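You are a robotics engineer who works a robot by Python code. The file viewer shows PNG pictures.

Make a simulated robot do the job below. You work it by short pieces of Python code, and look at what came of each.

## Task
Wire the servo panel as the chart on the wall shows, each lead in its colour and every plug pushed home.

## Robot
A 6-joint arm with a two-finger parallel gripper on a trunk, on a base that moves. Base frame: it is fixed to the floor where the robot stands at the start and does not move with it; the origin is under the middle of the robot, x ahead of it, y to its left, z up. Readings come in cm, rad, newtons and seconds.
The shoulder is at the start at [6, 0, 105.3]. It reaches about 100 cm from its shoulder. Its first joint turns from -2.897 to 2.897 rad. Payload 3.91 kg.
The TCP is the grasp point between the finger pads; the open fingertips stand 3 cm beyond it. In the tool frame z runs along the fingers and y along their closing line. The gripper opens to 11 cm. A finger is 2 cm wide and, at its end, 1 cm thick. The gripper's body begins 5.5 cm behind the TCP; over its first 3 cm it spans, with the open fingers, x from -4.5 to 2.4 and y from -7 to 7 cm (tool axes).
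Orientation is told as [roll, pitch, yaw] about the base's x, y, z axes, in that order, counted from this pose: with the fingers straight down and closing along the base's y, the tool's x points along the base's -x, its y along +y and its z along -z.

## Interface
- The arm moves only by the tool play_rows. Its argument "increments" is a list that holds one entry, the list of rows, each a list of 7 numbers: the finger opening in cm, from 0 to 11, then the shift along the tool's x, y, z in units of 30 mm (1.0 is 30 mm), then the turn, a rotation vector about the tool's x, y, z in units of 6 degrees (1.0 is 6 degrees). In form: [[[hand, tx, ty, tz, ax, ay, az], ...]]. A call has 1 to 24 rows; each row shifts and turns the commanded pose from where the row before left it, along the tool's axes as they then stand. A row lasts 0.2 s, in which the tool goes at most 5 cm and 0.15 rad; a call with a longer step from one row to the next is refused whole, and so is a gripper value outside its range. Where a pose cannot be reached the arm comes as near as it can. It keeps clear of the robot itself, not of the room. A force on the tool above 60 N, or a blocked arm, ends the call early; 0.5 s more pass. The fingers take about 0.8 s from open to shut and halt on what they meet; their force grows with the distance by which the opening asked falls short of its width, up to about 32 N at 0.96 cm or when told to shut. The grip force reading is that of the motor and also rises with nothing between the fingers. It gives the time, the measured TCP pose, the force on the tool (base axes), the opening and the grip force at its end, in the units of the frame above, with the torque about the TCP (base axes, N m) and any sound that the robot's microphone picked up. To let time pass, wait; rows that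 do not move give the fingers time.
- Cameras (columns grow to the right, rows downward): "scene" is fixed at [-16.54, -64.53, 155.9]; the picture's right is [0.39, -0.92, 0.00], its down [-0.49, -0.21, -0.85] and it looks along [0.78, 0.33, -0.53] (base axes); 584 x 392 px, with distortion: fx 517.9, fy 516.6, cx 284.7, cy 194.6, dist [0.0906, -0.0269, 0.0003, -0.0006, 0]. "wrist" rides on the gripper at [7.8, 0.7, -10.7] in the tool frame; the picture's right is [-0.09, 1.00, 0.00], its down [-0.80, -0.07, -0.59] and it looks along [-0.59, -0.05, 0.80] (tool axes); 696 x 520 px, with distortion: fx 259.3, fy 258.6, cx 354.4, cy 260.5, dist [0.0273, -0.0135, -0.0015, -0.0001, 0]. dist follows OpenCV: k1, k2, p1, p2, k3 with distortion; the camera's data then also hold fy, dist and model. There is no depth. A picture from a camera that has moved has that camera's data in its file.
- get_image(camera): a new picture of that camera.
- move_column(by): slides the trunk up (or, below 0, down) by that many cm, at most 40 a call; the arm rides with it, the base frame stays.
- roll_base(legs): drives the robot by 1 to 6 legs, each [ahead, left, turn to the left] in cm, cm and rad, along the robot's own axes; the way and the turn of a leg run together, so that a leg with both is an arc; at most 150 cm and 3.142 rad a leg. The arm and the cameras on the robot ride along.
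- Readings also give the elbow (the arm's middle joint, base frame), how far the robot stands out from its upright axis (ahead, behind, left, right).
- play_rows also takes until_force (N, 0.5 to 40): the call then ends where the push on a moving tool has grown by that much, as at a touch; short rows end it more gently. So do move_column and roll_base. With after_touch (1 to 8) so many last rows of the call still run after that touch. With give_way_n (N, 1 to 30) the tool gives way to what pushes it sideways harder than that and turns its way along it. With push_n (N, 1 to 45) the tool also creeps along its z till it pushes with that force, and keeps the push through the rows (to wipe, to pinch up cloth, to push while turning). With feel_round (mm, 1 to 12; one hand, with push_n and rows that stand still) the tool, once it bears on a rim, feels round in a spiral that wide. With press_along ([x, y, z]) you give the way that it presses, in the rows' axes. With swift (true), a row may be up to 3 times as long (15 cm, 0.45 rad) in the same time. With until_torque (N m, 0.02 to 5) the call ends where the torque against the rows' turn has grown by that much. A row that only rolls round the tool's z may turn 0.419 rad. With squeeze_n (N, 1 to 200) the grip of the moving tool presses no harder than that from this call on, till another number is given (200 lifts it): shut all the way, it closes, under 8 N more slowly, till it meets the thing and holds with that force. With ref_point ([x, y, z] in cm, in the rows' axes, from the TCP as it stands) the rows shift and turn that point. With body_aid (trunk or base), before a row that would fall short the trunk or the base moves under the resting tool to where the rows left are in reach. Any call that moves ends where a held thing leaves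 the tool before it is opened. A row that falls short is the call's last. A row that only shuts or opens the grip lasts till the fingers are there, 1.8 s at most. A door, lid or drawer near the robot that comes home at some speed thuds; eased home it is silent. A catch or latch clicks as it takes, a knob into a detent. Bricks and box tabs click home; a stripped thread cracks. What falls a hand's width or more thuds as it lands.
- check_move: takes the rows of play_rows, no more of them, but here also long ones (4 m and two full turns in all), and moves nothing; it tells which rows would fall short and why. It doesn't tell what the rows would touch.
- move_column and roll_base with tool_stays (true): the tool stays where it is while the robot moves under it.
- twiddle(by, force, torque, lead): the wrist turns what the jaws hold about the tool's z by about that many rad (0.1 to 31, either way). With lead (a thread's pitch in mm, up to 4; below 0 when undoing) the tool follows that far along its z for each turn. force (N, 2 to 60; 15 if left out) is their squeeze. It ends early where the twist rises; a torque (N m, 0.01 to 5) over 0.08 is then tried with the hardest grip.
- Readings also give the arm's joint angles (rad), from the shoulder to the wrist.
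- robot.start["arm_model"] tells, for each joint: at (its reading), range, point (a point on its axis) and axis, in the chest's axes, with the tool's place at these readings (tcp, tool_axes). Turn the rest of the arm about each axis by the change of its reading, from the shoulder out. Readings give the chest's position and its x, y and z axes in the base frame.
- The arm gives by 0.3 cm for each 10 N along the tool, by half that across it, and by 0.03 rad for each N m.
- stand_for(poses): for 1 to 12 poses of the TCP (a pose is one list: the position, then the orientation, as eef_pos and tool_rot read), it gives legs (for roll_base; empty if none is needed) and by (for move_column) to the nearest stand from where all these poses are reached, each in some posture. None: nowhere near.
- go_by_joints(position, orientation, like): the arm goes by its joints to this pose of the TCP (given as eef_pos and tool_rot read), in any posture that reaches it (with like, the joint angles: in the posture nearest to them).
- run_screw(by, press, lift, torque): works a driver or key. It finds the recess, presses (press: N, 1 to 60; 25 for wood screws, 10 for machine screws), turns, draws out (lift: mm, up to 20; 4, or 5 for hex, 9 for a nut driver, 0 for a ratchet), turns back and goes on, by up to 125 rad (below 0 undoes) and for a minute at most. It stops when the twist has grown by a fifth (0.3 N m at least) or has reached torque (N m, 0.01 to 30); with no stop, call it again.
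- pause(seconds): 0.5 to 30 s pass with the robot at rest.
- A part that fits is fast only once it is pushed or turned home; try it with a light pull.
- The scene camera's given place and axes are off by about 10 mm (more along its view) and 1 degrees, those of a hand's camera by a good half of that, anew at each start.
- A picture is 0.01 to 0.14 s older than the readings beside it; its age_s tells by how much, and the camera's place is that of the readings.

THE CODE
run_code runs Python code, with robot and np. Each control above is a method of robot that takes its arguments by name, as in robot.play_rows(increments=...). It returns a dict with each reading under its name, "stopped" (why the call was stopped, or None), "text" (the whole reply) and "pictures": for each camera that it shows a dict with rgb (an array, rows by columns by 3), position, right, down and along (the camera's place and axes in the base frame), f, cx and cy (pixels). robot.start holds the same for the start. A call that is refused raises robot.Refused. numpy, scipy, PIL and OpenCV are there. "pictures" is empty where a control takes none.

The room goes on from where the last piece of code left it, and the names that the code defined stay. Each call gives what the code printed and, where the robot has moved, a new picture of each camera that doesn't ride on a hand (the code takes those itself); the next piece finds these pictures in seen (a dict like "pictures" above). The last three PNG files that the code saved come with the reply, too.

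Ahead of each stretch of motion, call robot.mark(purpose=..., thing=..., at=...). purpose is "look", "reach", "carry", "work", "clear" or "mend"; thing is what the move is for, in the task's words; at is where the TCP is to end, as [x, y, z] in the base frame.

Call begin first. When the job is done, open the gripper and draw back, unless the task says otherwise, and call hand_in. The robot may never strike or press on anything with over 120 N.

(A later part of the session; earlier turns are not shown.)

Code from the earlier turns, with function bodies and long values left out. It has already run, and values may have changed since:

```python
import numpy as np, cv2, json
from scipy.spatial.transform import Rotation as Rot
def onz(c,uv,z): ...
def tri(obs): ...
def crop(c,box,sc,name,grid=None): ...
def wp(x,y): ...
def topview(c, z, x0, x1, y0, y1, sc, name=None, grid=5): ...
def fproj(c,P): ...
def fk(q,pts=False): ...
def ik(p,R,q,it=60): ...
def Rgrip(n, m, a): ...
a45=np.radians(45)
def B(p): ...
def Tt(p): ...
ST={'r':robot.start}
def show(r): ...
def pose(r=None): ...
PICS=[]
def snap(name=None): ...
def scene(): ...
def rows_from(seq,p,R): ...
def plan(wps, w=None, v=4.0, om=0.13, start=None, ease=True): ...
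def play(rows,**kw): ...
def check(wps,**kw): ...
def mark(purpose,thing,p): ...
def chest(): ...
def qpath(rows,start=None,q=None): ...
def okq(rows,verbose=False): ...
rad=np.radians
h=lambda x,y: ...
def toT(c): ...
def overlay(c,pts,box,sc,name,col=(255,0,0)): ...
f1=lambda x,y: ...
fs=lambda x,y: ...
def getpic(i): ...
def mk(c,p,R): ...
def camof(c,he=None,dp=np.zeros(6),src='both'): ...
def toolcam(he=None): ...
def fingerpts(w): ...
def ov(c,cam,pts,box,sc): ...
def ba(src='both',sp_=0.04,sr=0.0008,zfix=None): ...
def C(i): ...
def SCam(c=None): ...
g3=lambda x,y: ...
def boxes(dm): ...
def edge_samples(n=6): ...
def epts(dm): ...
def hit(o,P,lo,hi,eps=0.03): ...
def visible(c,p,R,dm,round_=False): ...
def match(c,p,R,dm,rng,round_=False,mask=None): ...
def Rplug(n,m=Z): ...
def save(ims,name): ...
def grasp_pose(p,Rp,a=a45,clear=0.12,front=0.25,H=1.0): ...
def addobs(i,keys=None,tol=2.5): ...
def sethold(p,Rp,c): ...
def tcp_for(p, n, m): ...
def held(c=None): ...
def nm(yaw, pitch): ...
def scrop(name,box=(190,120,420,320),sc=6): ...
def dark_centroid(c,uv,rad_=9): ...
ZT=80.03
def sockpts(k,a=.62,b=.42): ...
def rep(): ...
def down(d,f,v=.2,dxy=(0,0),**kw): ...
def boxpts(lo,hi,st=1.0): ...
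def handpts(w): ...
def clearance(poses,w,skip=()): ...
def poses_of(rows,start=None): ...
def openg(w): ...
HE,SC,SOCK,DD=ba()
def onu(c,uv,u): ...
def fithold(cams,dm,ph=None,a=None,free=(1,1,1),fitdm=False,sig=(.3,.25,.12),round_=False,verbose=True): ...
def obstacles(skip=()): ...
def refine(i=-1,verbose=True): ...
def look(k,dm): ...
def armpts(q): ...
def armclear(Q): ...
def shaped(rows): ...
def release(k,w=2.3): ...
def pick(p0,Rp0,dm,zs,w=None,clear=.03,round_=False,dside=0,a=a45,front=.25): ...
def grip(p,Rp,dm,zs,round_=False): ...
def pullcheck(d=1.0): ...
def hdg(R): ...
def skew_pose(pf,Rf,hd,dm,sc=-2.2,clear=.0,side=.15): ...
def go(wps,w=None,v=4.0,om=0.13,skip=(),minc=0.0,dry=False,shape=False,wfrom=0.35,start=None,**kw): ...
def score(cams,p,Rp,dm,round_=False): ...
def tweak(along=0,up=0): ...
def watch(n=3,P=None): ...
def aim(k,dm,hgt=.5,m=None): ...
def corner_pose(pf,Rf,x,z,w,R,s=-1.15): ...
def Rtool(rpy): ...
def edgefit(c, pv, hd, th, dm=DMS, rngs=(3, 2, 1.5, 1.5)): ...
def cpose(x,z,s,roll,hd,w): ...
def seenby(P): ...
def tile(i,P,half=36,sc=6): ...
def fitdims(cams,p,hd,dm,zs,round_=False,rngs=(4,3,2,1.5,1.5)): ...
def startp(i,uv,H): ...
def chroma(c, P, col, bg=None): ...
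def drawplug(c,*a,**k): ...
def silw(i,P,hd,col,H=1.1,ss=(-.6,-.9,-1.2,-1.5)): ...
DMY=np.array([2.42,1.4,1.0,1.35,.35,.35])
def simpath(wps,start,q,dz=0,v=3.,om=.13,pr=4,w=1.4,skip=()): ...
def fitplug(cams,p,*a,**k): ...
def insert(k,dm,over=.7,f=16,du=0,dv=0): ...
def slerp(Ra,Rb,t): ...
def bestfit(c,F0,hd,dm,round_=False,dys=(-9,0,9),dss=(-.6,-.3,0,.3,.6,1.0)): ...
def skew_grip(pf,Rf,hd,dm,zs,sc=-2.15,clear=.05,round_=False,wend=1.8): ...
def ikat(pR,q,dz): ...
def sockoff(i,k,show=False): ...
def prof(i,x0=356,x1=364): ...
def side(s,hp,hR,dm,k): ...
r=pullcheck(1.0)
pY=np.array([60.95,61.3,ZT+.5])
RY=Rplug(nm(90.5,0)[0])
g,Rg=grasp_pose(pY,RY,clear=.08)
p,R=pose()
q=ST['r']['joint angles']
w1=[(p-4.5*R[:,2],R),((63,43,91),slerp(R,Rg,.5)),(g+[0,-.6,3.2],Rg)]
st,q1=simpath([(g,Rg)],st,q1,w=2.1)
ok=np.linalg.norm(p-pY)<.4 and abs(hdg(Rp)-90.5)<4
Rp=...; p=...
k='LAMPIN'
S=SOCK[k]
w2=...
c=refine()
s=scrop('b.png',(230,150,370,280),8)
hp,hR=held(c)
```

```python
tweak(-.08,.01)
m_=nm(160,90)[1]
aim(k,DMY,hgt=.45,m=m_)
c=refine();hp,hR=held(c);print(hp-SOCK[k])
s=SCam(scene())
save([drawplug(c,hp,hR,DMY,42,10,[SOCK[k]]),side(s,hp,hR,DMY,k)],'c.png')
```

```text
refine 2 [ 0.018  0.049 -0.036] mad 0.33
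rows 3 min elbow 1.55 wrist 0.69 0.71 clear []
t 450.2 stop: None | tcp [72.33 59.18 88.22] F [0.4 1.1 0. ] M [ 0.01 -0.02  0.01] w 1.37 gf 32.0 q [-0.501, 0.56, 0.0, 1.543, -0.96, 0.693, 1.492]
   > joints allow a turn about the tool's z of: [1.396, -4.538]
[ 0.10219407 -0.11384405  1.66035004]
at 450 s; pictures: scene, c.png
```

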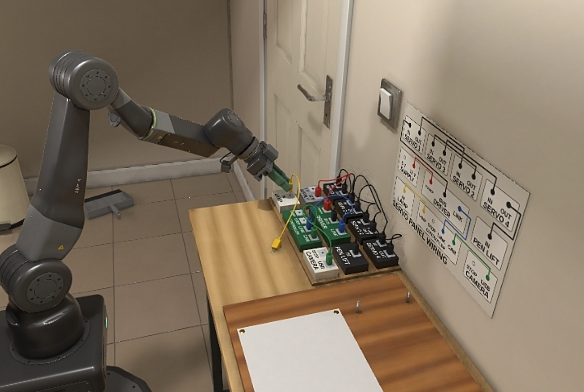

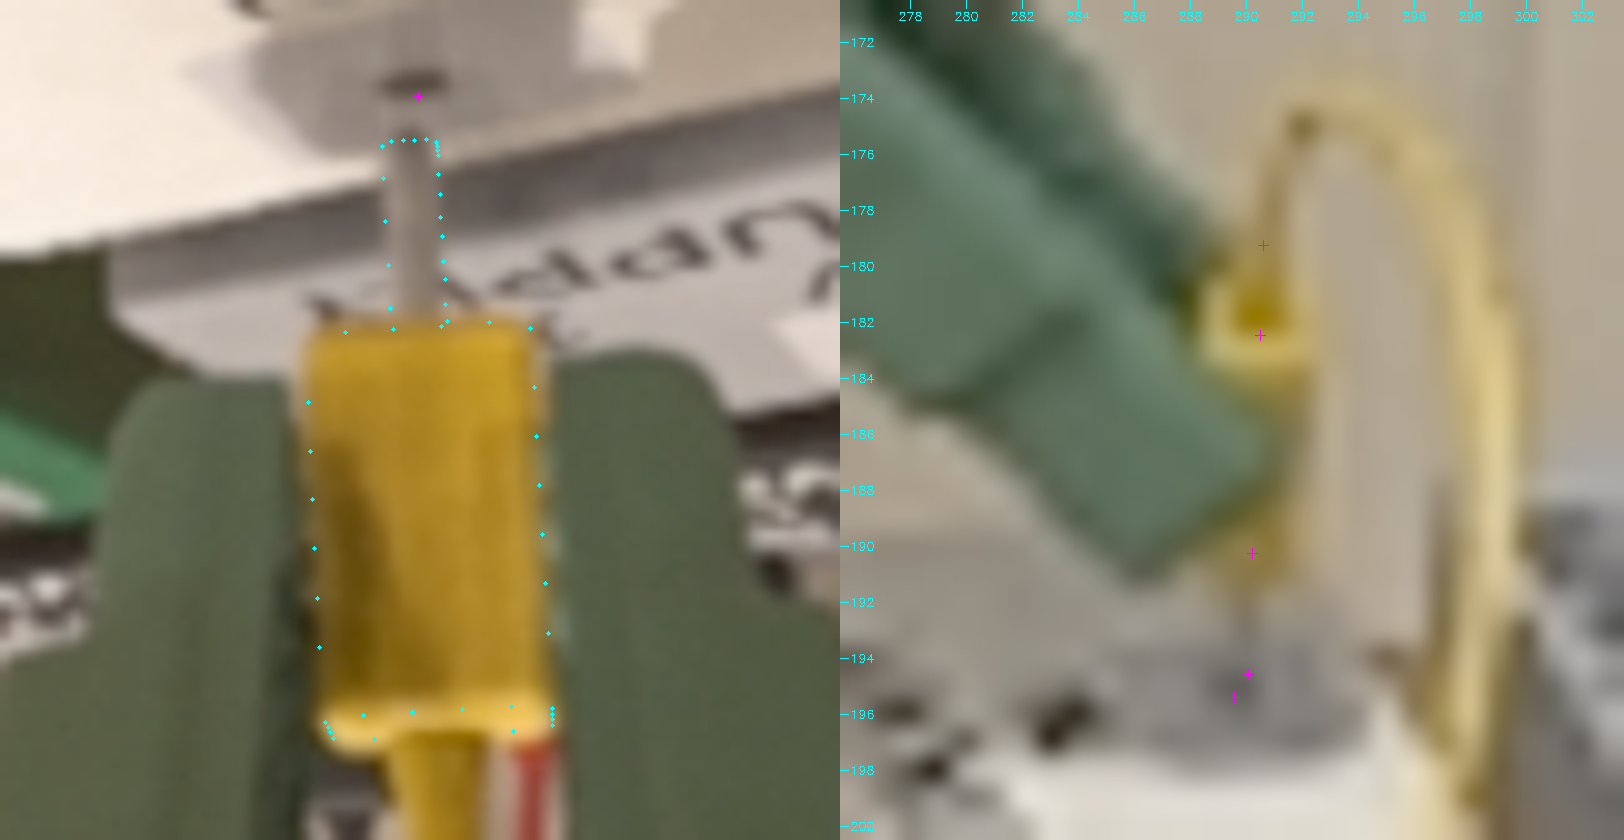

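```python
r=insert(k,DMY,du=.027,dv=-.042,over=.75)
look(k,DMY)
```

```text
error [ 0.08 -0.07  1.66]
t 453.0 stop: None | tcp [72.32 59.43 86.56] F [ 3.  -0.5 14.7] M [-0.16 -0.23  0.  ] w 1.37 gf 31.9 q [-0.496, 0.581, 0.0, 1.585, -1.052, 0.653, 1.593]
   > joints allow a turn about the tool's z of: [1.396, -4.538]
   > heard: snap
   plug face [74.54 58.63 83.46] above socket 0.01 nose [ 0.012 -0.003 -1.   ]
at 453 s; pictures: scene, c.png
```

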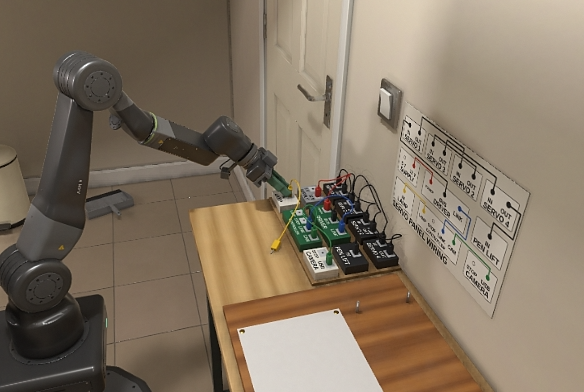

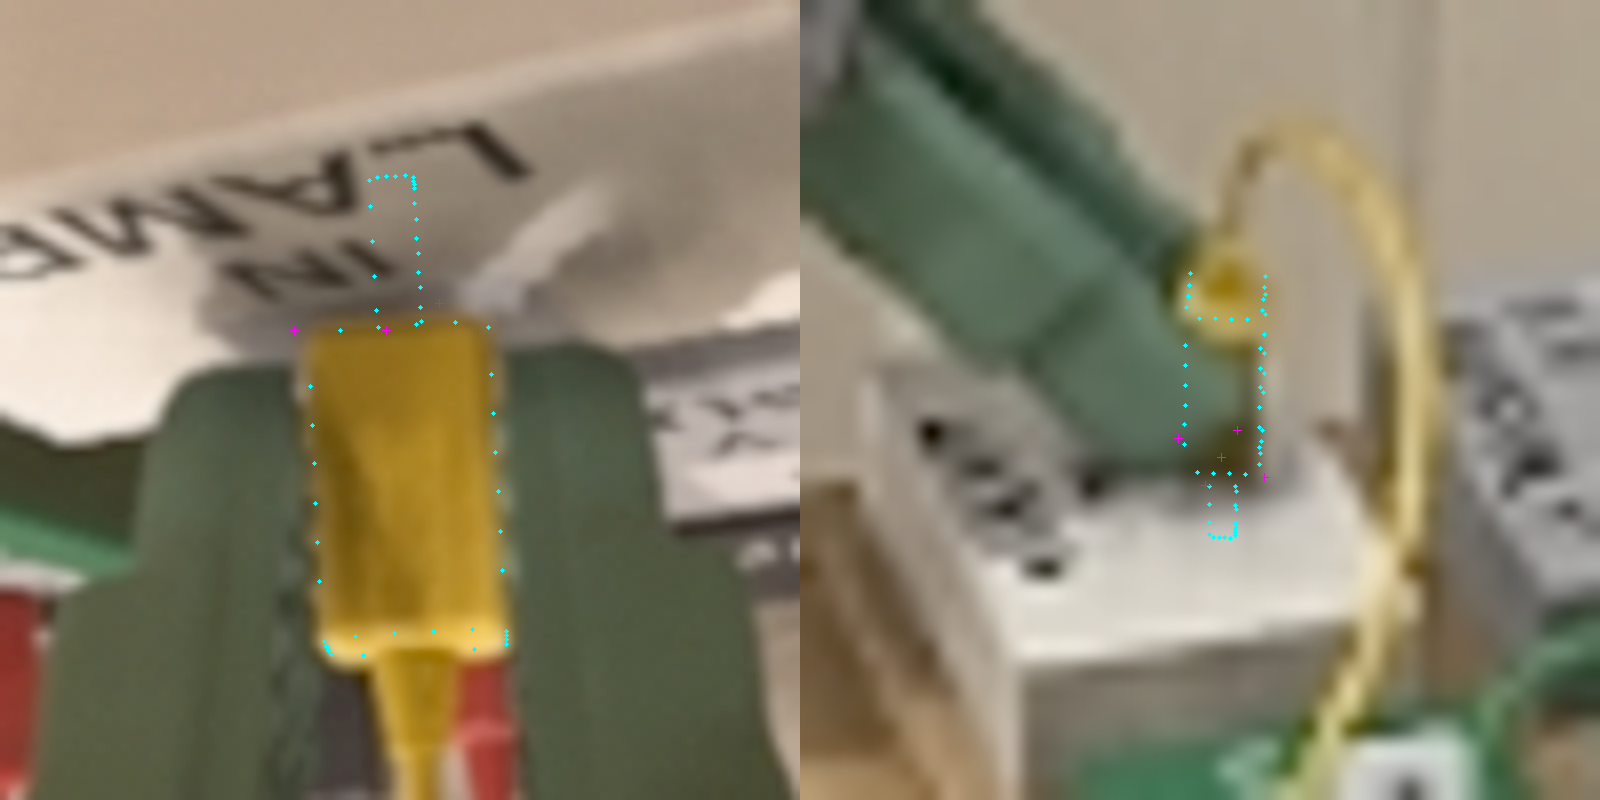

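```python
r=pullcheck(1.05)
if Tt(r['ft_force'])[2]<-2: release(k,w=2.1)
snap();c=refine();s=SCam(scene())
crop(c,(5,125,135,215),10,'a.png',10);crop(s,(262,228,294,260),28,'b.png',5)
```

```text
t 453.9 stop: None | tcp [72.38 59.43 86.6 ] F [ 0.5 -2.7 -6. ] M [-0.04  0.1  -0.04] w 1.37 gf 32.3 q [-0.499, 0.579, 0.0, 1.571, -1.011, 0.668, 1.553]
   > mean force: [-0.57, -1.61, -5.07]
   > joints allow a turn about the tool's z of: [1.396, -4.538]
   plug face [74.56 58.63 83.46] above socket 0.01 nose [-0.002 -0.002 -1.   ]
t 455.6 stop: None | tcp [72.23 59.31 86.68] F [ 0.2 -0.2  0.7] M [ 0.   -0.01 -0.01] w 2.07 gf 0.1 q [-0.499, 0.581, 0.0, 1.569, -1.007, 0.67, 1.55]
   > mean force: [0.17, -0.61, -0.74]
   > joints allow a turn about the tool's z of: [1.396, -4.538]
refine 2 [-0.007 -0.001 -0.021] mad 0.05
at 456 s; pictures: scene, a.png, b.png
```

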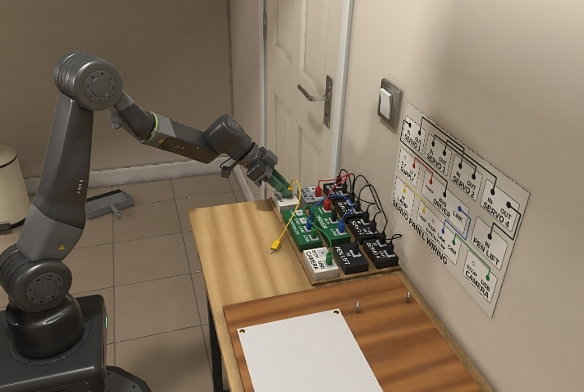

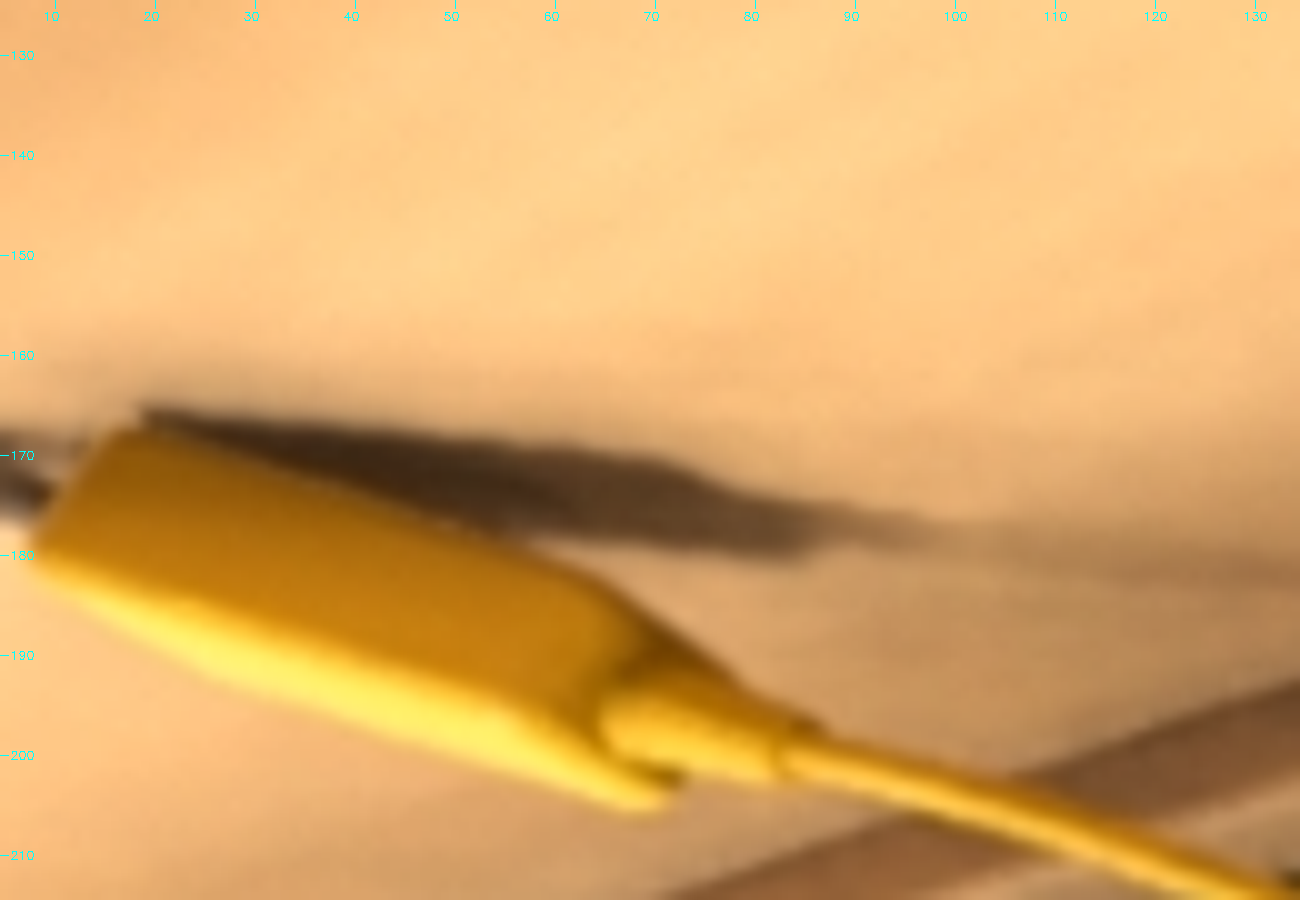

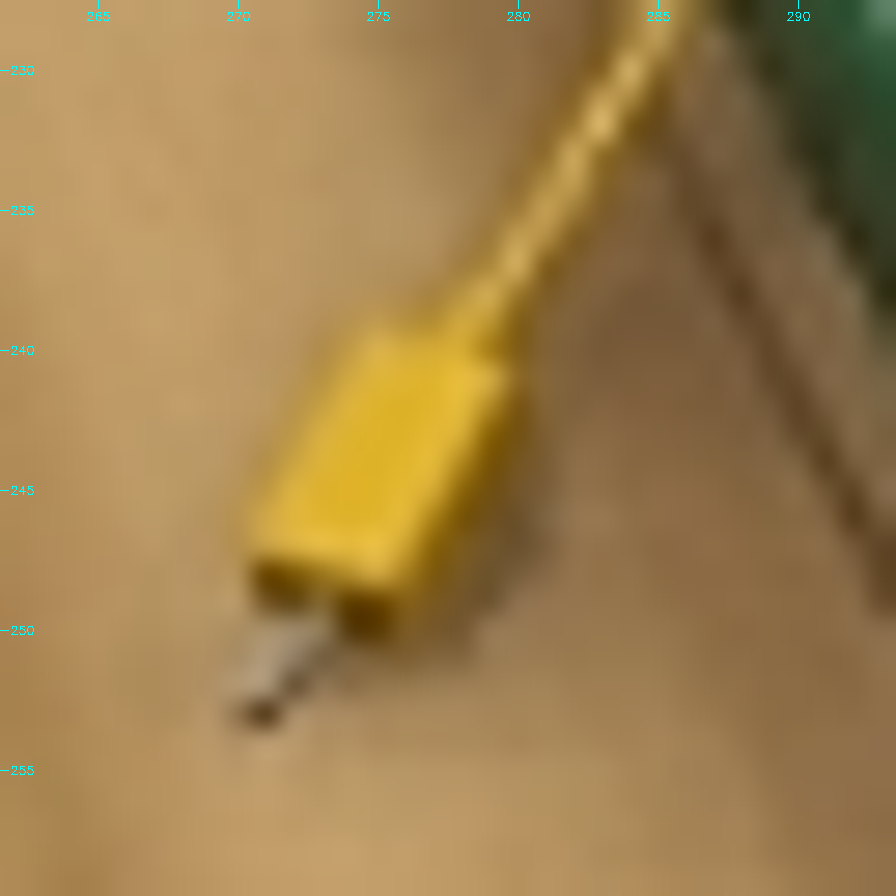

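```python
T,e2=tri([(c,(68,195)),(s,(277.2,241))]);F=onz(s,(273.2,248.6),ZT+.55);print(F,T,e2,np.linalg.norm(F-T))
sy=chroma(s,F,'yel',(185,145,95));cy=chroma(c,T,'yel',(250,200,130))
best=None
for dip in (12,18,24):
    Ra=Rplug(*nm(np.degrees(np.arctan2(*(F-T)[[1,0]])),dip))
    p2,R2,_=fitplug([cy,sy],T+2.42*Ra[:,0],Ra,DMY,'uvzypr',round_=True,rngs=(4,3,2,1.5,1.5));sco=score([cy,sy],p2,R2,DMY,True)
    print(dip,round(hdg(R2),1),'pitch',np.degrees(np.arcsin(R2[2,0])).round(1),'roll',np.degrees(np.arctan2(R2[2,1],R2[2,2])).round(1),round(sco,2))
    if best is None or sco>best[0]: best=(sco,p2,R2)
_,pf,Rf=best;iS=len(PICS)-1
save([drawplug(c,pf,Rf,DMY,50,8),drawplug(s,pf,Rf,DMY,16,25)],'c.png')
```

```text
[64.97953253 40.69987895 80.58      ] [66.4774304  42.35476021 81.39337307] [array([-1. , -0.6]), array([ 0.2, -0.1])] 2.375690586813573
plug [64.94 40.72 80.6 ] nose [-0.662 -0.673 -0.331] wide [ 0.72  -0.693 -0.03 ] n 64 mad 0.23 sd [0.035 0.056 0.023 0.048 0.011 0.027] 
12 -134.5 pitch -19.3 roll -1.8 0.55
plug [64.94 40.76 80.58] nose [-0.673 -0.655 -0.344] wide [ 0.717 -0.692 -0.084] n 59 mad 0.19 sd [0.037 0.057 0.019 0.05  0.009 0.028] 
18 -135.8 pitch -20.1 roll -5.1 0.53
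plug [64.93 40.76 80.57] nose [-0.668 -0.659 -0.346] wide [ 0.72  -0.69  -0.076] n 59 mad 0.17 sd [0.038 0.057 0.022 0.052 0.01  0.033] 
24 -135.4 pitch -20.2 roll -4.6 0.53
at 456 s; pictures: c.png
```

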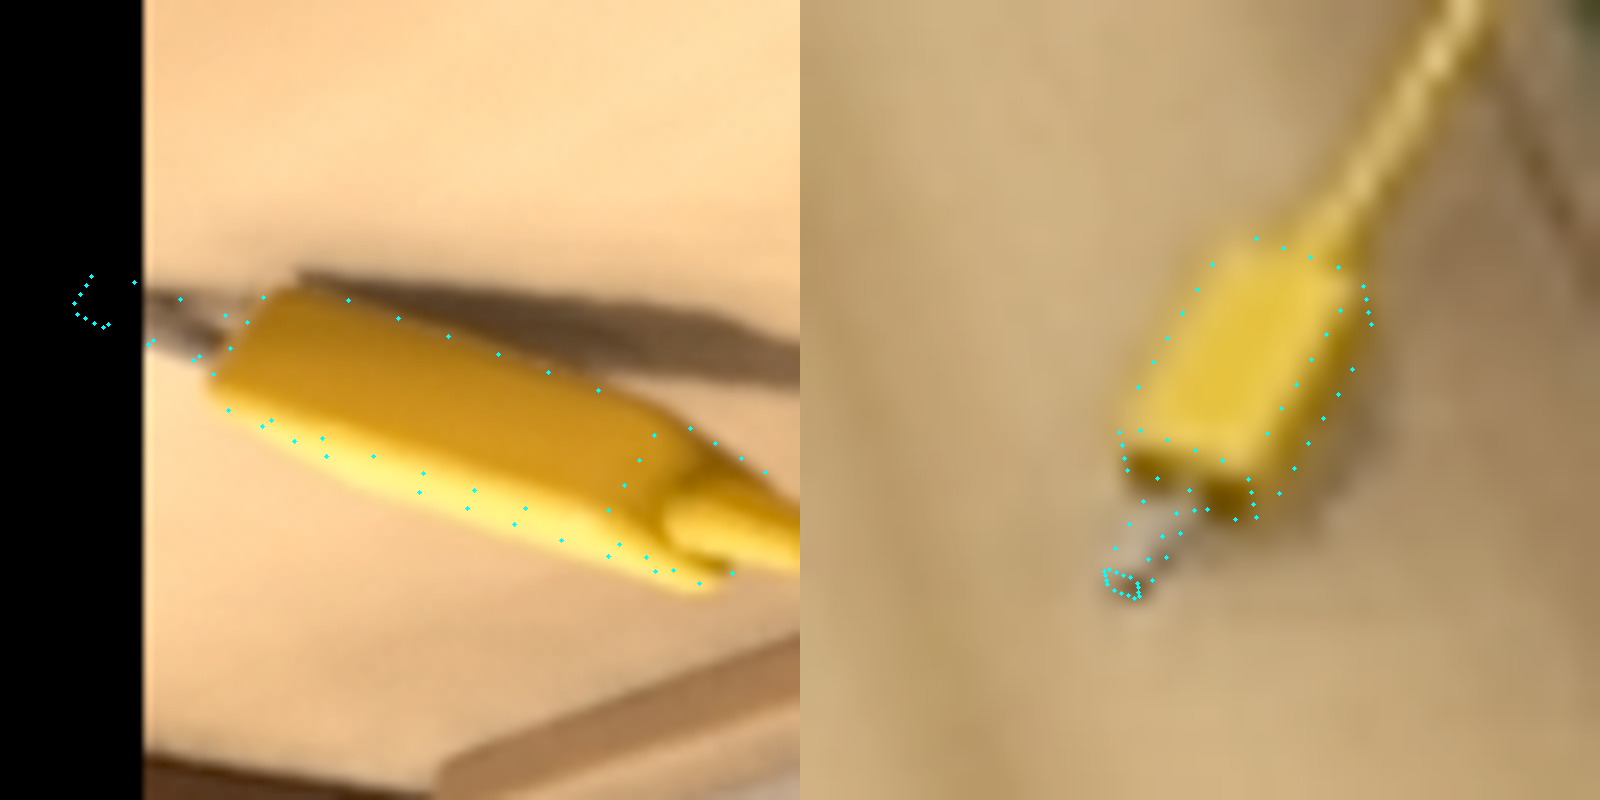

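```python
iL=[j for j in range(len(PICS)) if np.linalg.norm(PICS[j]['tp']-[71.55,59.37,89.68])<.3][0];cL=C(iL)
wr=np.array([h(*a) for a in [(350,512),(353,545),(370,575),(381,595),(372,606),(330,608),(290,603),(255,592),(237,570),(230,535)]])
t_=np.linspace(0,len(wr)-1,200);wr=np.c_[np.interp(t_,range(len(wr)),wr[:,0]),np.interp(t_,range(len(wr)),wr[:,1])]
LOOP=[]
for uv in [(315.5,218),(315.5,210),(312,205),(307,204.5),(303.3,208),(303.5,214),(308,221),(318,227.5),(327,236)]:
    o=[tri([(s,uv),(cL,w_)]) for w_ in wr];e=np.array([np.abs(x[1][1]).sum() for x in o])
    cand=[j for j in range(1,199) if e[j]<e[j-1] and e[j]<=e[j+1] and e[j]<2.5]
    print(uv,[(o[j][0].round(1).tolist(),j) for j in cand])
pf=np.array([64.94,40.74,ZT+.58]);Rf=Rplug(*nm(-135,19.5))
for hd,ro in ((-135,0),(-135,15),(-135,25),(-125,15),(-120,15)):
    Rq=Rplug(*nm(hd,19.5))@Rot.from_rotvec([rad(ro),0,0]).as_matrix()
    g,Rg=grasp_pose(pf,Rq,clear=.08,front=.3)
    P=np.vstack(list(handpts(2.3).values()))@Rg.T+g;m=(P[:,2]<95);j=np.argmax(P[m,0])
    print(hd,ro,g.round(1),Rg[:,2].round(2),clearance([(g,Rg)],2.3)[:2],'furthest +u under z95',P[m][j].round(1),ikat((g,Rg),[-.2,.8,0,1.1,-.7,1.6,-.8],0)[[2,4,6]])
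```

```text
(315.5, 218) [([74.8, 39.4, 88.6], 30), ([73.7, 36.5, 90.7], 132)]
(315.5, 210) [([75.1, 40.4, 90.1], 57), ([74.6, 39.2, 91.0], 101)]
(312, 205) [([74.5, 41.6, 90.7], 67), ([74.5, 41.6, 90.8], 70), ([74.5, 41.5, 90.8], 73), ([74.5, 41.4, 90.9], 77), ([74.5, 41.4, 90.9], 80), ([74.4, 41.3, 91.0], 83), ([74.4, 41.2, 91.1], 86), ([74.4, 41.2, 91.1], 88)]
(307, 204.5) [([73.7, 42.6, 90.5], 63), ([73.4, 41.8, 91.1], 95)]
(303.3, 208) [([72.9, 42.9, 89.5], 39), ([72.1, 40.7, 91.0], 121)]
(303.5, 214) [([72.8, 42.1, 88.3], 19), ([71.6, 39.0, 90.5], 144)]
(308, 221) [([73.5, 40.7, 87.0], 3), ([72.0, 36.7, 90.0], 159)]
(318, 227.5) [([75.1, 38.2, 86.6], 4), ([73.3, 33.9, 89.9], 158)]
(327, 236) [([74.4, 31.0, 89.4], 164)]
-135 0 [66.5 42.3 83.9] [-0.3 -0.3 -0.9] [(0.76, 0, ('finger', 'table')), (1.13, 0, ('body', 'plug CLINK'))] furthest +u under z95 [75.4 43.2 92.8] [1.11 1.64 0.  ]
-135 15 [66.  42.7 83.8] [-0.18 -0.44 -0.88] [(0.23, 0, ('finger', 'table')), (2.02, 0, ('finger', 'ctl'))] furthest +u under z95 [73.5 44.6 93.9] [1.24 1.5  0.  ]
-135 25 [65.8 43.  83.7] [-0.11 -0.53 -0.84] [(-0.08, 0, ('finger', 'table')), (2.43, 0, ('finger', 'ctl'))] furthest +u under z95 [72.5 49.8 92.8] [1.31 1.44 0.  ]
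-125 15 [65.7 42.9 83.8] [-0.1  -0.46 -0.88] [(0.23, 0, ('finger', 'table')), (2.12, 0, ('finger', 'ctl'))] furthest +u under z95 [72.7 46.  93.9] [1.31 1.41 0.  ]
-120 15 [65.5 42.9 83.8] [-0.06 -0.47 -0.88] [(0.23, 0, ('finger', 'table')), (2.15, 0, ('finger', 'plate'))] furthest +u under z95 [72.2 46.6 93.9] [1.35 1.36 0.  ]
at 456 s; pictures: none, as the robot has not moved
```

```python
GL=np.array([(74.4,39.2,86.9),(74.8,39.4,88.6),(75.1,40.4,90.1),(74.5,41.5,90.8),(73.4,41.8,91.1),(72.1,40.7,91),(71.6,39,90.5),(72,36.7,90),(73.3,33.9,89.9),(74.4,31,89.4),(74.4,28.9,86.9)])
YL=np.array([(74.47,58.5,86.9),(75,57.8,88.5),(75,55,88.3),(73.5,51.5,86.3),(71,48,84.3),(68.5,44.5,82.6),(67.2,43,81.8)])
def dens(L): t=np.linspace(0,len(L)-1,len(L)*6);return np.stack([np.interp(t,range(len(L)),L[:,j]) for j in range(3)],1)
def cabclear(ps,L,w=2.3):
    L=dens(L);best=(9,0,'')
    bx={'body':([-2.5,-5.7,-11],[2.5,5.7,-5.5]),'block':([-5,-2.2,-12],[-2.5,2.2,-8]),'f+':([-1,w/2,-5.5],[1,w/2+1.55,3]),'f-':([-1,-w/2-1.55,-5.5],[1,-w/2,3]),'cam':([2.5,-1.2,-14.5],[9.5,2.3,-9.5]),'wrist':([-4.5,-4.5,-25],[4.5,4.5,-11])}
    for i,(p,R) in enumerate(ps):
        Q=(L-p)@R
        for k_,(lo,hi) in bx.items():
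            e=np.maximum(np.array(lo)-Q,Q-np.array(hi));d=np.where((e>0).any(1),np.linalg.norm(np.maximum(e,0),axis=1),e.max(1)).min()
            if d<best[0]: best=(round(float(d),2),i,k_)
    return best
p,R=pose();q=ST['r']['joint angles']
for hd,ro in ((-135,18),(-130,18),(-126,20)):
    Rq=Rplug(*nm(hd,19.5))@Rot.from_rotvec([rad(ro),0,0]).as_matrix()
    g,Rg=grasp_pose(pf-1.2*Rf[:,0]+1.2*Rq[:,0],Rq,clear=.15,front=.3)
    w1=[(p-4.5*R[:,2],R),((65,52,91),slerp(R,Rg,.5)),(g-3.6*Rg[:,2],Rg)]
    rows=plan(w1+[(g,Rg)],v=4,om=.145);ps=poses_of(rows)
    print(hd,ro,len(rows),okq(rows),'green',cabclear(ps,GL),'yellow',cabclear(ps[:-2],YL),clearance(ps[-1:],2.3)[:1],np.abs(qpath(rows)[:,4]).min().round(2))
```

```text
-135 18 13 True green (1.64, 12, 'body') yellow (1.61, 0, 'f-') [(0.2, 0, ('finger', 'table'))] 0.71
-130 18 14 True green (2.01, 13, 'body') yellow (1.55, 0, 'f-') [(0.2, 0, ('finger', 'table'))] 0.71
-126 20 14 True green (2.49, 13, 'body') yellow (1.56, 0, 'f-') [(0.13, 0, ('finger', 'table'))] 0.71
at 456 s; pictures: none, as the robot has not moved
```

```python
import inspect
print(ST.keys())
p,R=pose(); print(p,R)
```

```text
dict_keys(['r', 'w', 'ph', 'a', 'col', 'bg'])
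[72.23008058 59.30730443 86.68      ] [[-0.66574288  0.34203571  0.66317267]
 [ 0.23913299  0.93967737 -0.24458507]
 [-0.70682518 -0.0042443  -0.70737554]]
at 456 s; pictures: none, as the robot has not moved
```

```python
print(ST['col'],ST['bg'])
pf=np.array([64.94,40.74,ZT+.58]);Rf=Rplug(*nm(-135,19.5))
Rq=Rf@Rot.from_rotvec([rad(18),0,0]).as_matrix()
g,Rg=grasp_pose(pf,Rq,clear=.15,front=.3)
p,R=pose()
w1=[(p-4.5*R[:,2],R),((65,52,91),slerp(R,Rg,.5)),(g-3.6*Rg[:,2],Rg)]
rows=go(w1,w=2.3,om=.145,minc=.5,skip=['LAMPIN'],dry=True)
print(g,Rg)
```

```text
None (215, 165, 110)
rows 13 min elbow 1.18 wrist 0.71 1.57 clear []
[65.92732249 42.81043486 83.87621357] [[-0.78456384 -0.59955904 -0.15807765]
 [-0.47554684  0.74543799 -0.46709465]
 [ 0.39788791 -0.29129224 -0.86996209]]
at 456 s; pictures: none, as the robot has not moved
```

```python
mark('reach','free plug of the yellow lead',g)
r=go(w1,w=2.3,om=.145,minc=.5,skip=['LAMPIN']);rep()
snap('w.png')
c=refine() if False else C(-1)
print(c['tp2'],pose()[0])
ST['col']='yel'
save([drawplug(c,pf,Rf,DMY,70,6)],'c.png')
```

```text
rows 13 min elbow 1.18 wrist 0.71 1.57 clear []
t 458.6 stop: None | tcp [66.65 44.39 87.29] F [ 0.1  0.1 -0.2] M [ 0.   -0.03 -0.04] w 2.3 gf 0.0 q [-0.288, 0.688, 0.0, 1.185, -0.417, 1.566, -0.271]
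   > joints allow a turn about the tool's z of: [3.142, -2.618]
   plug face [65.6  42.33 84.15] above socket 0.7 nose [-0.667 -0.663 -0.34 ]
[66.61976685 44.42219726 87.30909586] [66.65040313 44.39302606 87.29      ]
at 459 s; pictures: scene, w.png, c.png
```

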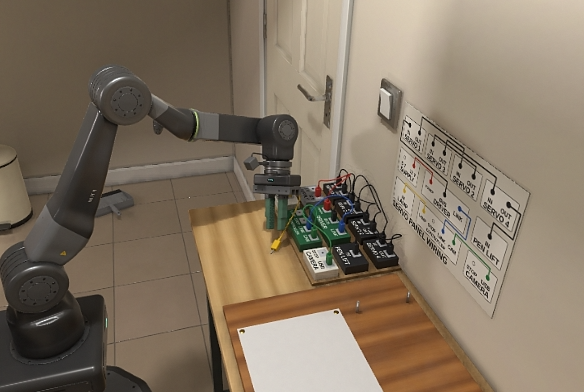

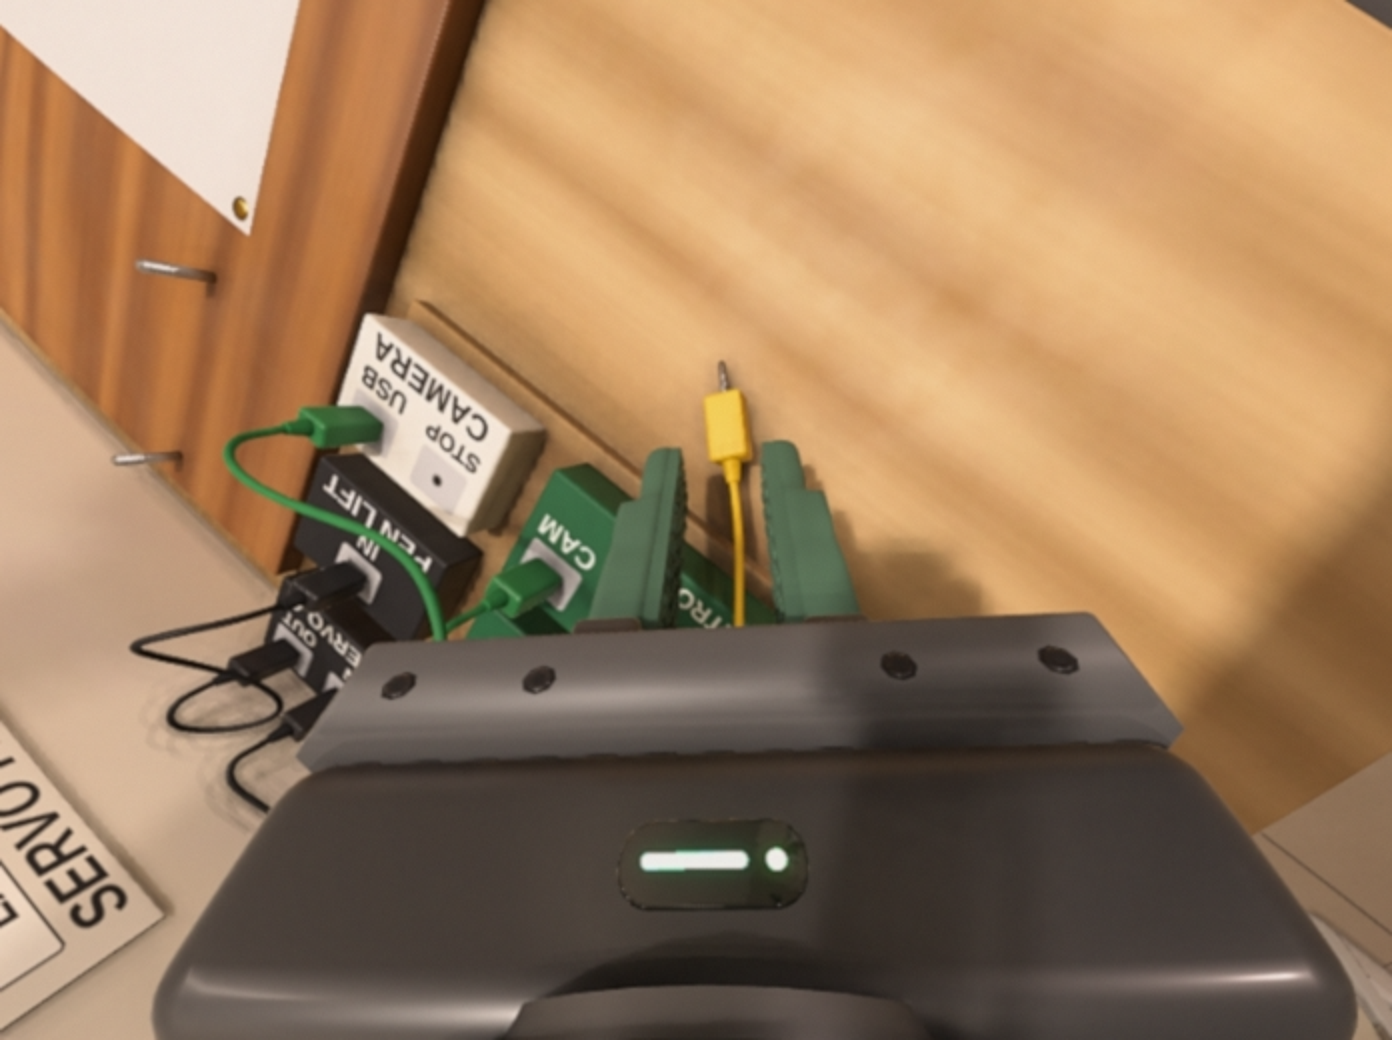

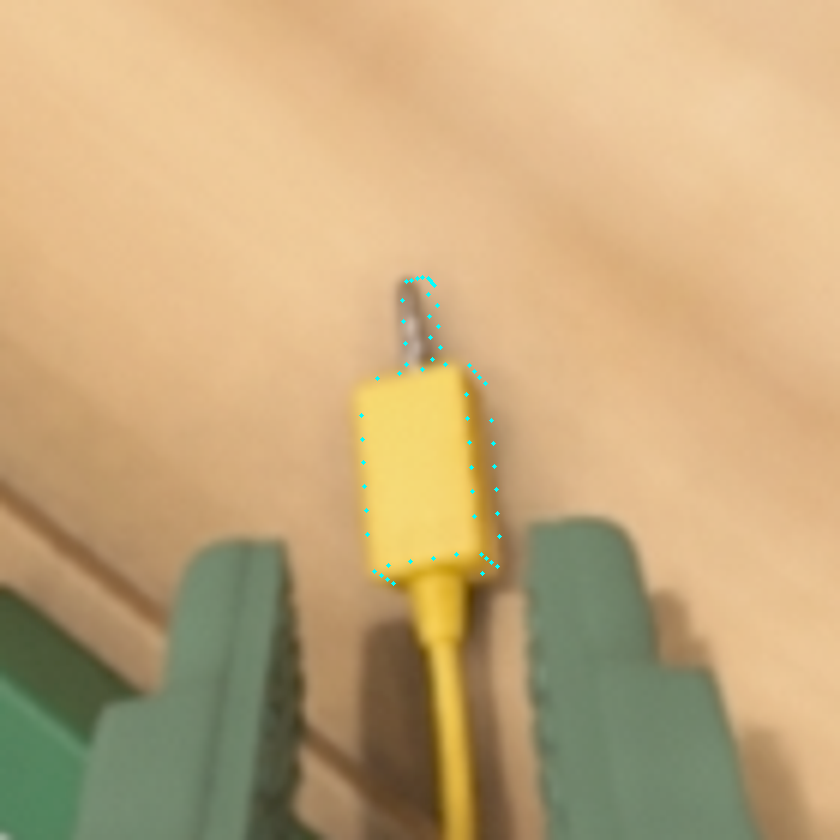

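```python
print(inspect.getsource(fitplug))
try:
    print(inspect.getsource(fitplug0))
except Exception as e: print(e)
c=C(-1)
cc=chroma(c,pf,'yel',(215,165,110))
p1,Rp1,_=fitplug([cc],pf,Rf,DMY,'uvy',round_=True)
print(p1,hdg(Rp1))
p2,Rp2,_=fitplug([c],pf,Rf,DMY,'uvy',round_=True)
print(p2,hdg(Rp2))
save([drawplug(c,p1,Rp1,DMY,45,9),drawplug(c,p2,Rp2,DMY,45,9)],'c.png')
```

```text
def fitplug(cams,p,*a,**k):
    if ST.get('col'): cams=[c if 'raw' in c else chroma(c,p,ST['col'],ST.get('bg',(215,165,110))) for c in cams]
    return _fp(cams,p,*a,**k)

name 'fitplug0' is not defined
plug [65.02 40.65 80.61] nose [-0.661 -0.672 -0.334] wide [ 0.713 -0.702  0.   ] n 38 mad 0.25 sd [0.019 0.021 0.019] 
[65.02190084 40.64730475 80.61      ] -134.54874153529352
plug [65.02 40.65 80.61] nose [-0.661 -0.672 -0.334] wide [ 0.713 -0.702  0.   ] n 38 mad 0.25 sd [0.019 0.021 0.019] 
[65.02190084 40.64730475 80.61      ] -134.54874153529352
at 459 s; pictures: c.png
```

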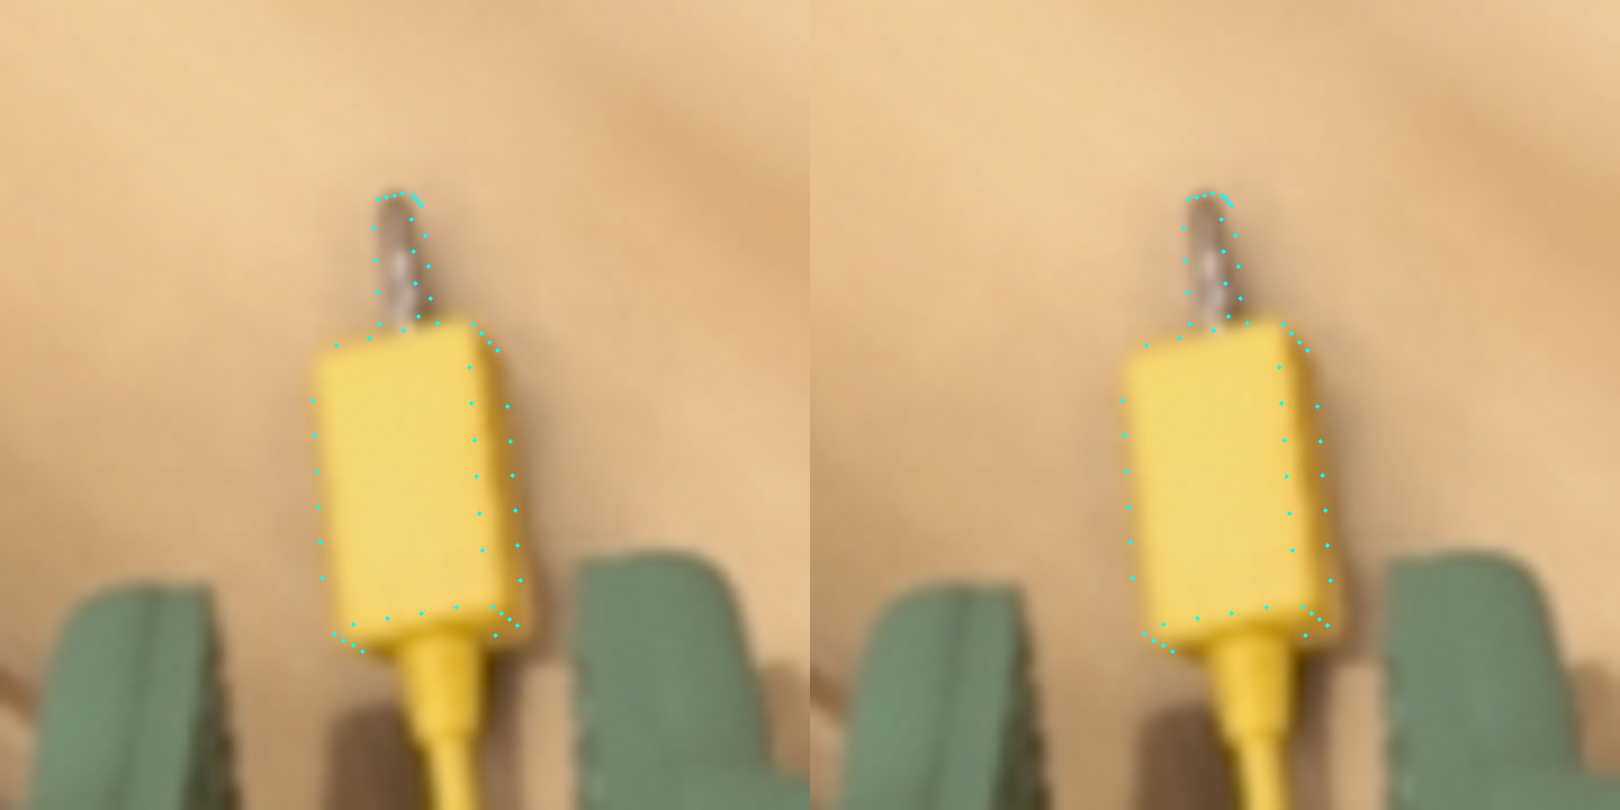

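```python
pf,Rf=p1,Rp1
Rq=Rf@Rot.from_rotvec([rad(18),0,0]).as_matrix()
g,Rg=grasp_pose(pf,Rq,clear=.15,front=.35)
print(g, (g+Rg@np.array([-1,2.15,3]))[2]-ZT)
mark('reach','free plug of the yellow lead',g)
r=go([(g,Rg)],v=1.0,minc=0.05,start=(c['tp2'],c['tR2']),until_force=3);rep()
snap();c=C(-1)
cc=chroma(c,pf,'yel',(215,165,110))
p2,Rp2,_=fitplug([cc],pf,Rf,DMY,'uvy',round_=True)
t=c['tR2'].T@(p2-c['tp2']);print('in tool',t.round(2),'corner behind face',round((t[0]+t[2]-4)/2**.5,2))
save([drawplug(c,p2,Rp2,DMY,55,8),drawplug(SCam(scene()),p2,Rp2,DMY,22,20)],'c.png')
```

```text
[66.02595014 42.75904028 83.89290391] 0.2288514050982826
rows 5 min elbow 1.19 wrist 1.48 1.56 clear [(0.2, 4, ('finger', 'table'))]
t 460.5 stop: None | tcp [65.81 42.73 83.84] F [-0.5  0.5 -0.2] M [-0.01 -0.03  0.04] w 2.3 gf 0.1 q [-0.267, 0.703, 0.0, 1.265, -0.436, 1.478, -0.258]
   > joints allow a turn about the tool's z of: [3.142, -2.618]
   plug face [64.76 40.63 80.73] above socket -2.72 nose [-0.663 -0.673 -0.328]
plug [64.94 40.58 80.61] nose [-0.655 -0.678 -0.334] wide [ 0.719 -0.695  0.   ] n 36 mad 0.23 sd [0.018 0.02  0.02 ] 
in tool [ 0.48 -0.07  3.98] corner behind face 0.33
at 460 s; pictures: scene, c.png
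```

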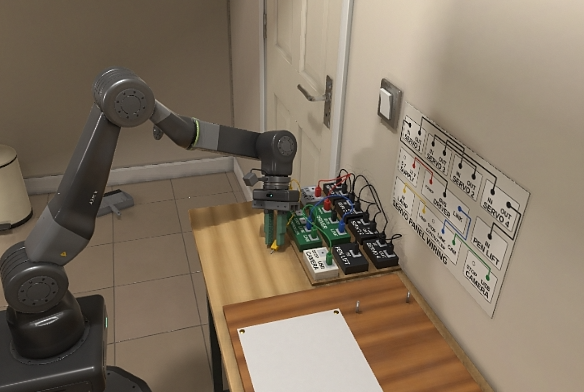

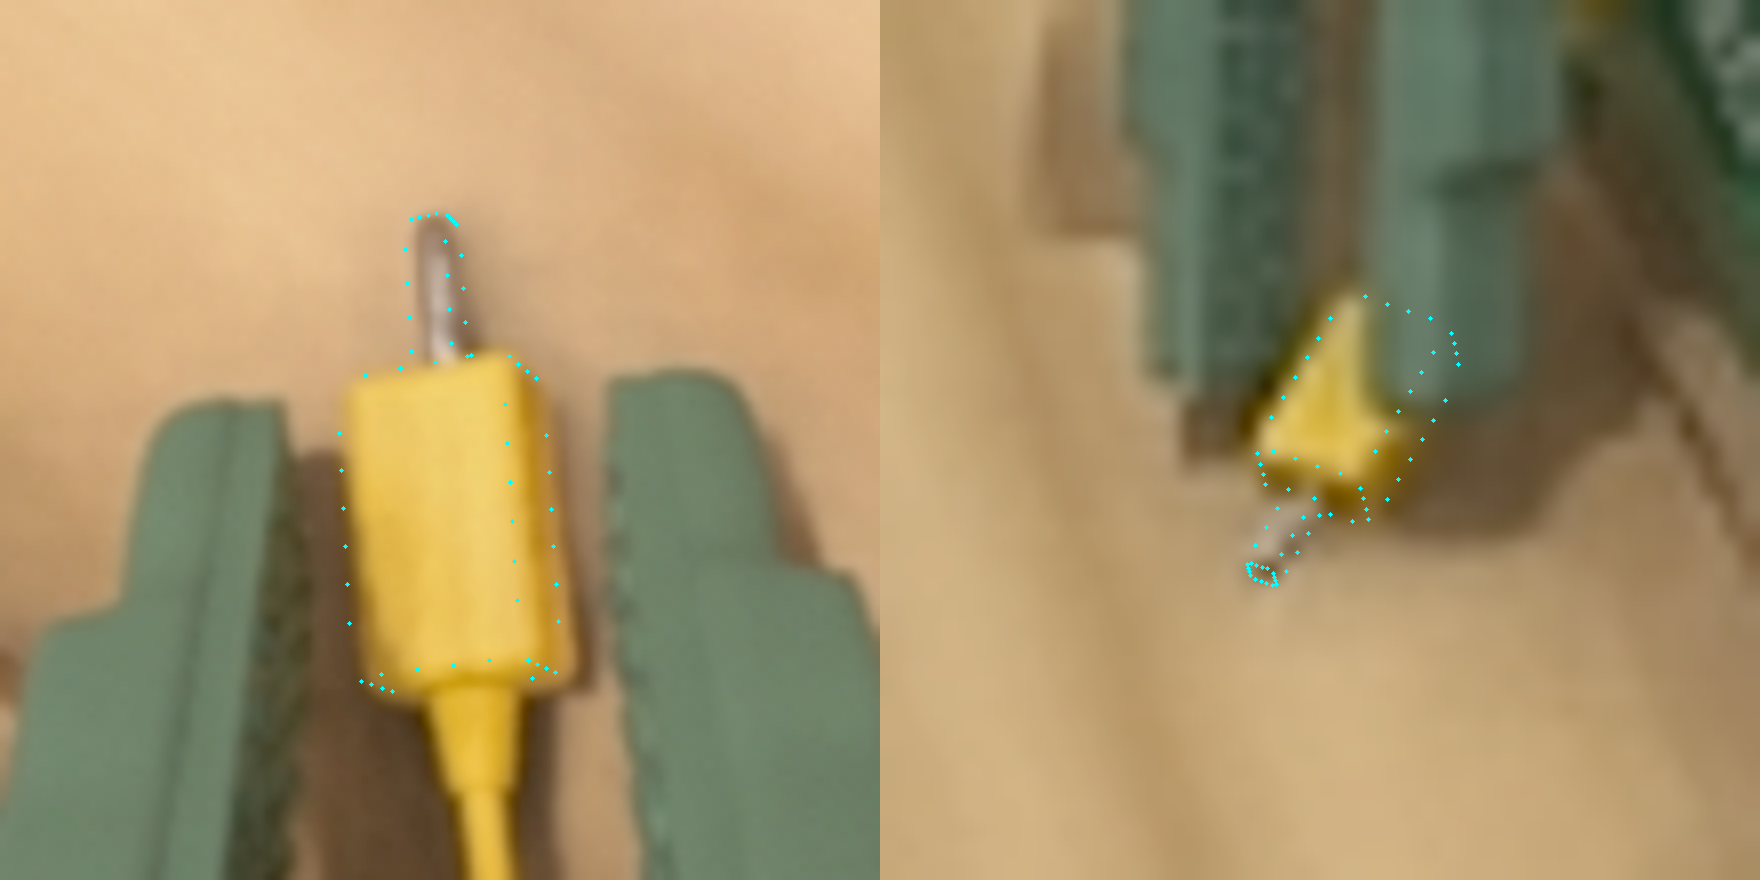

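```python
r=play([[0,0,0,0,0,0,0]]);rep()
snap();c=C(-1)
sethold(p2,Rp2,c)
hp,hR=held(c)
cc=chroma(c,hp,'yel',(215,165,110))
ph,a,d=fithold([cc],DMY,round_=True)
print(ph,np.degrees(a))
s=SCam(scene())
save([drawplug(c,hp,hR,DMY,55,8),drawplug(s,hp,hR,DMY,22,20)],'c.png')
```

```text
t 461.2 stop: None | tcp [65.86 42.72 83.8 ] F [ 0.1  0.1 -1. ] M [-0.    0.01  0.01] w 1.36 gf 31.6 q [-0.267, 0.705, 0.0, 1.264, -0.436, 1.478, -0.26]
   > mean force: [-0.03, -0.17, -0.1]
   > joints allow a turn about the tool's z of: [3.142, -2.618]
   plug face [64.8  40.62 80.69] above socket -2.76 nose [-0.663 -0.673 -0.328]
hold [ 0.53 -0.05  3.96] 44.7
hold fit: along,up,pitch,side [-0.085  0.204 -0.007  0.028] sd [0.03  0.093 0.037 0.01 ] mad 0.21 n 31 
[0.61237023 0.02774574 3.75081875] 44.33479106980997
at 461 s; pictures: scene, c.png
```

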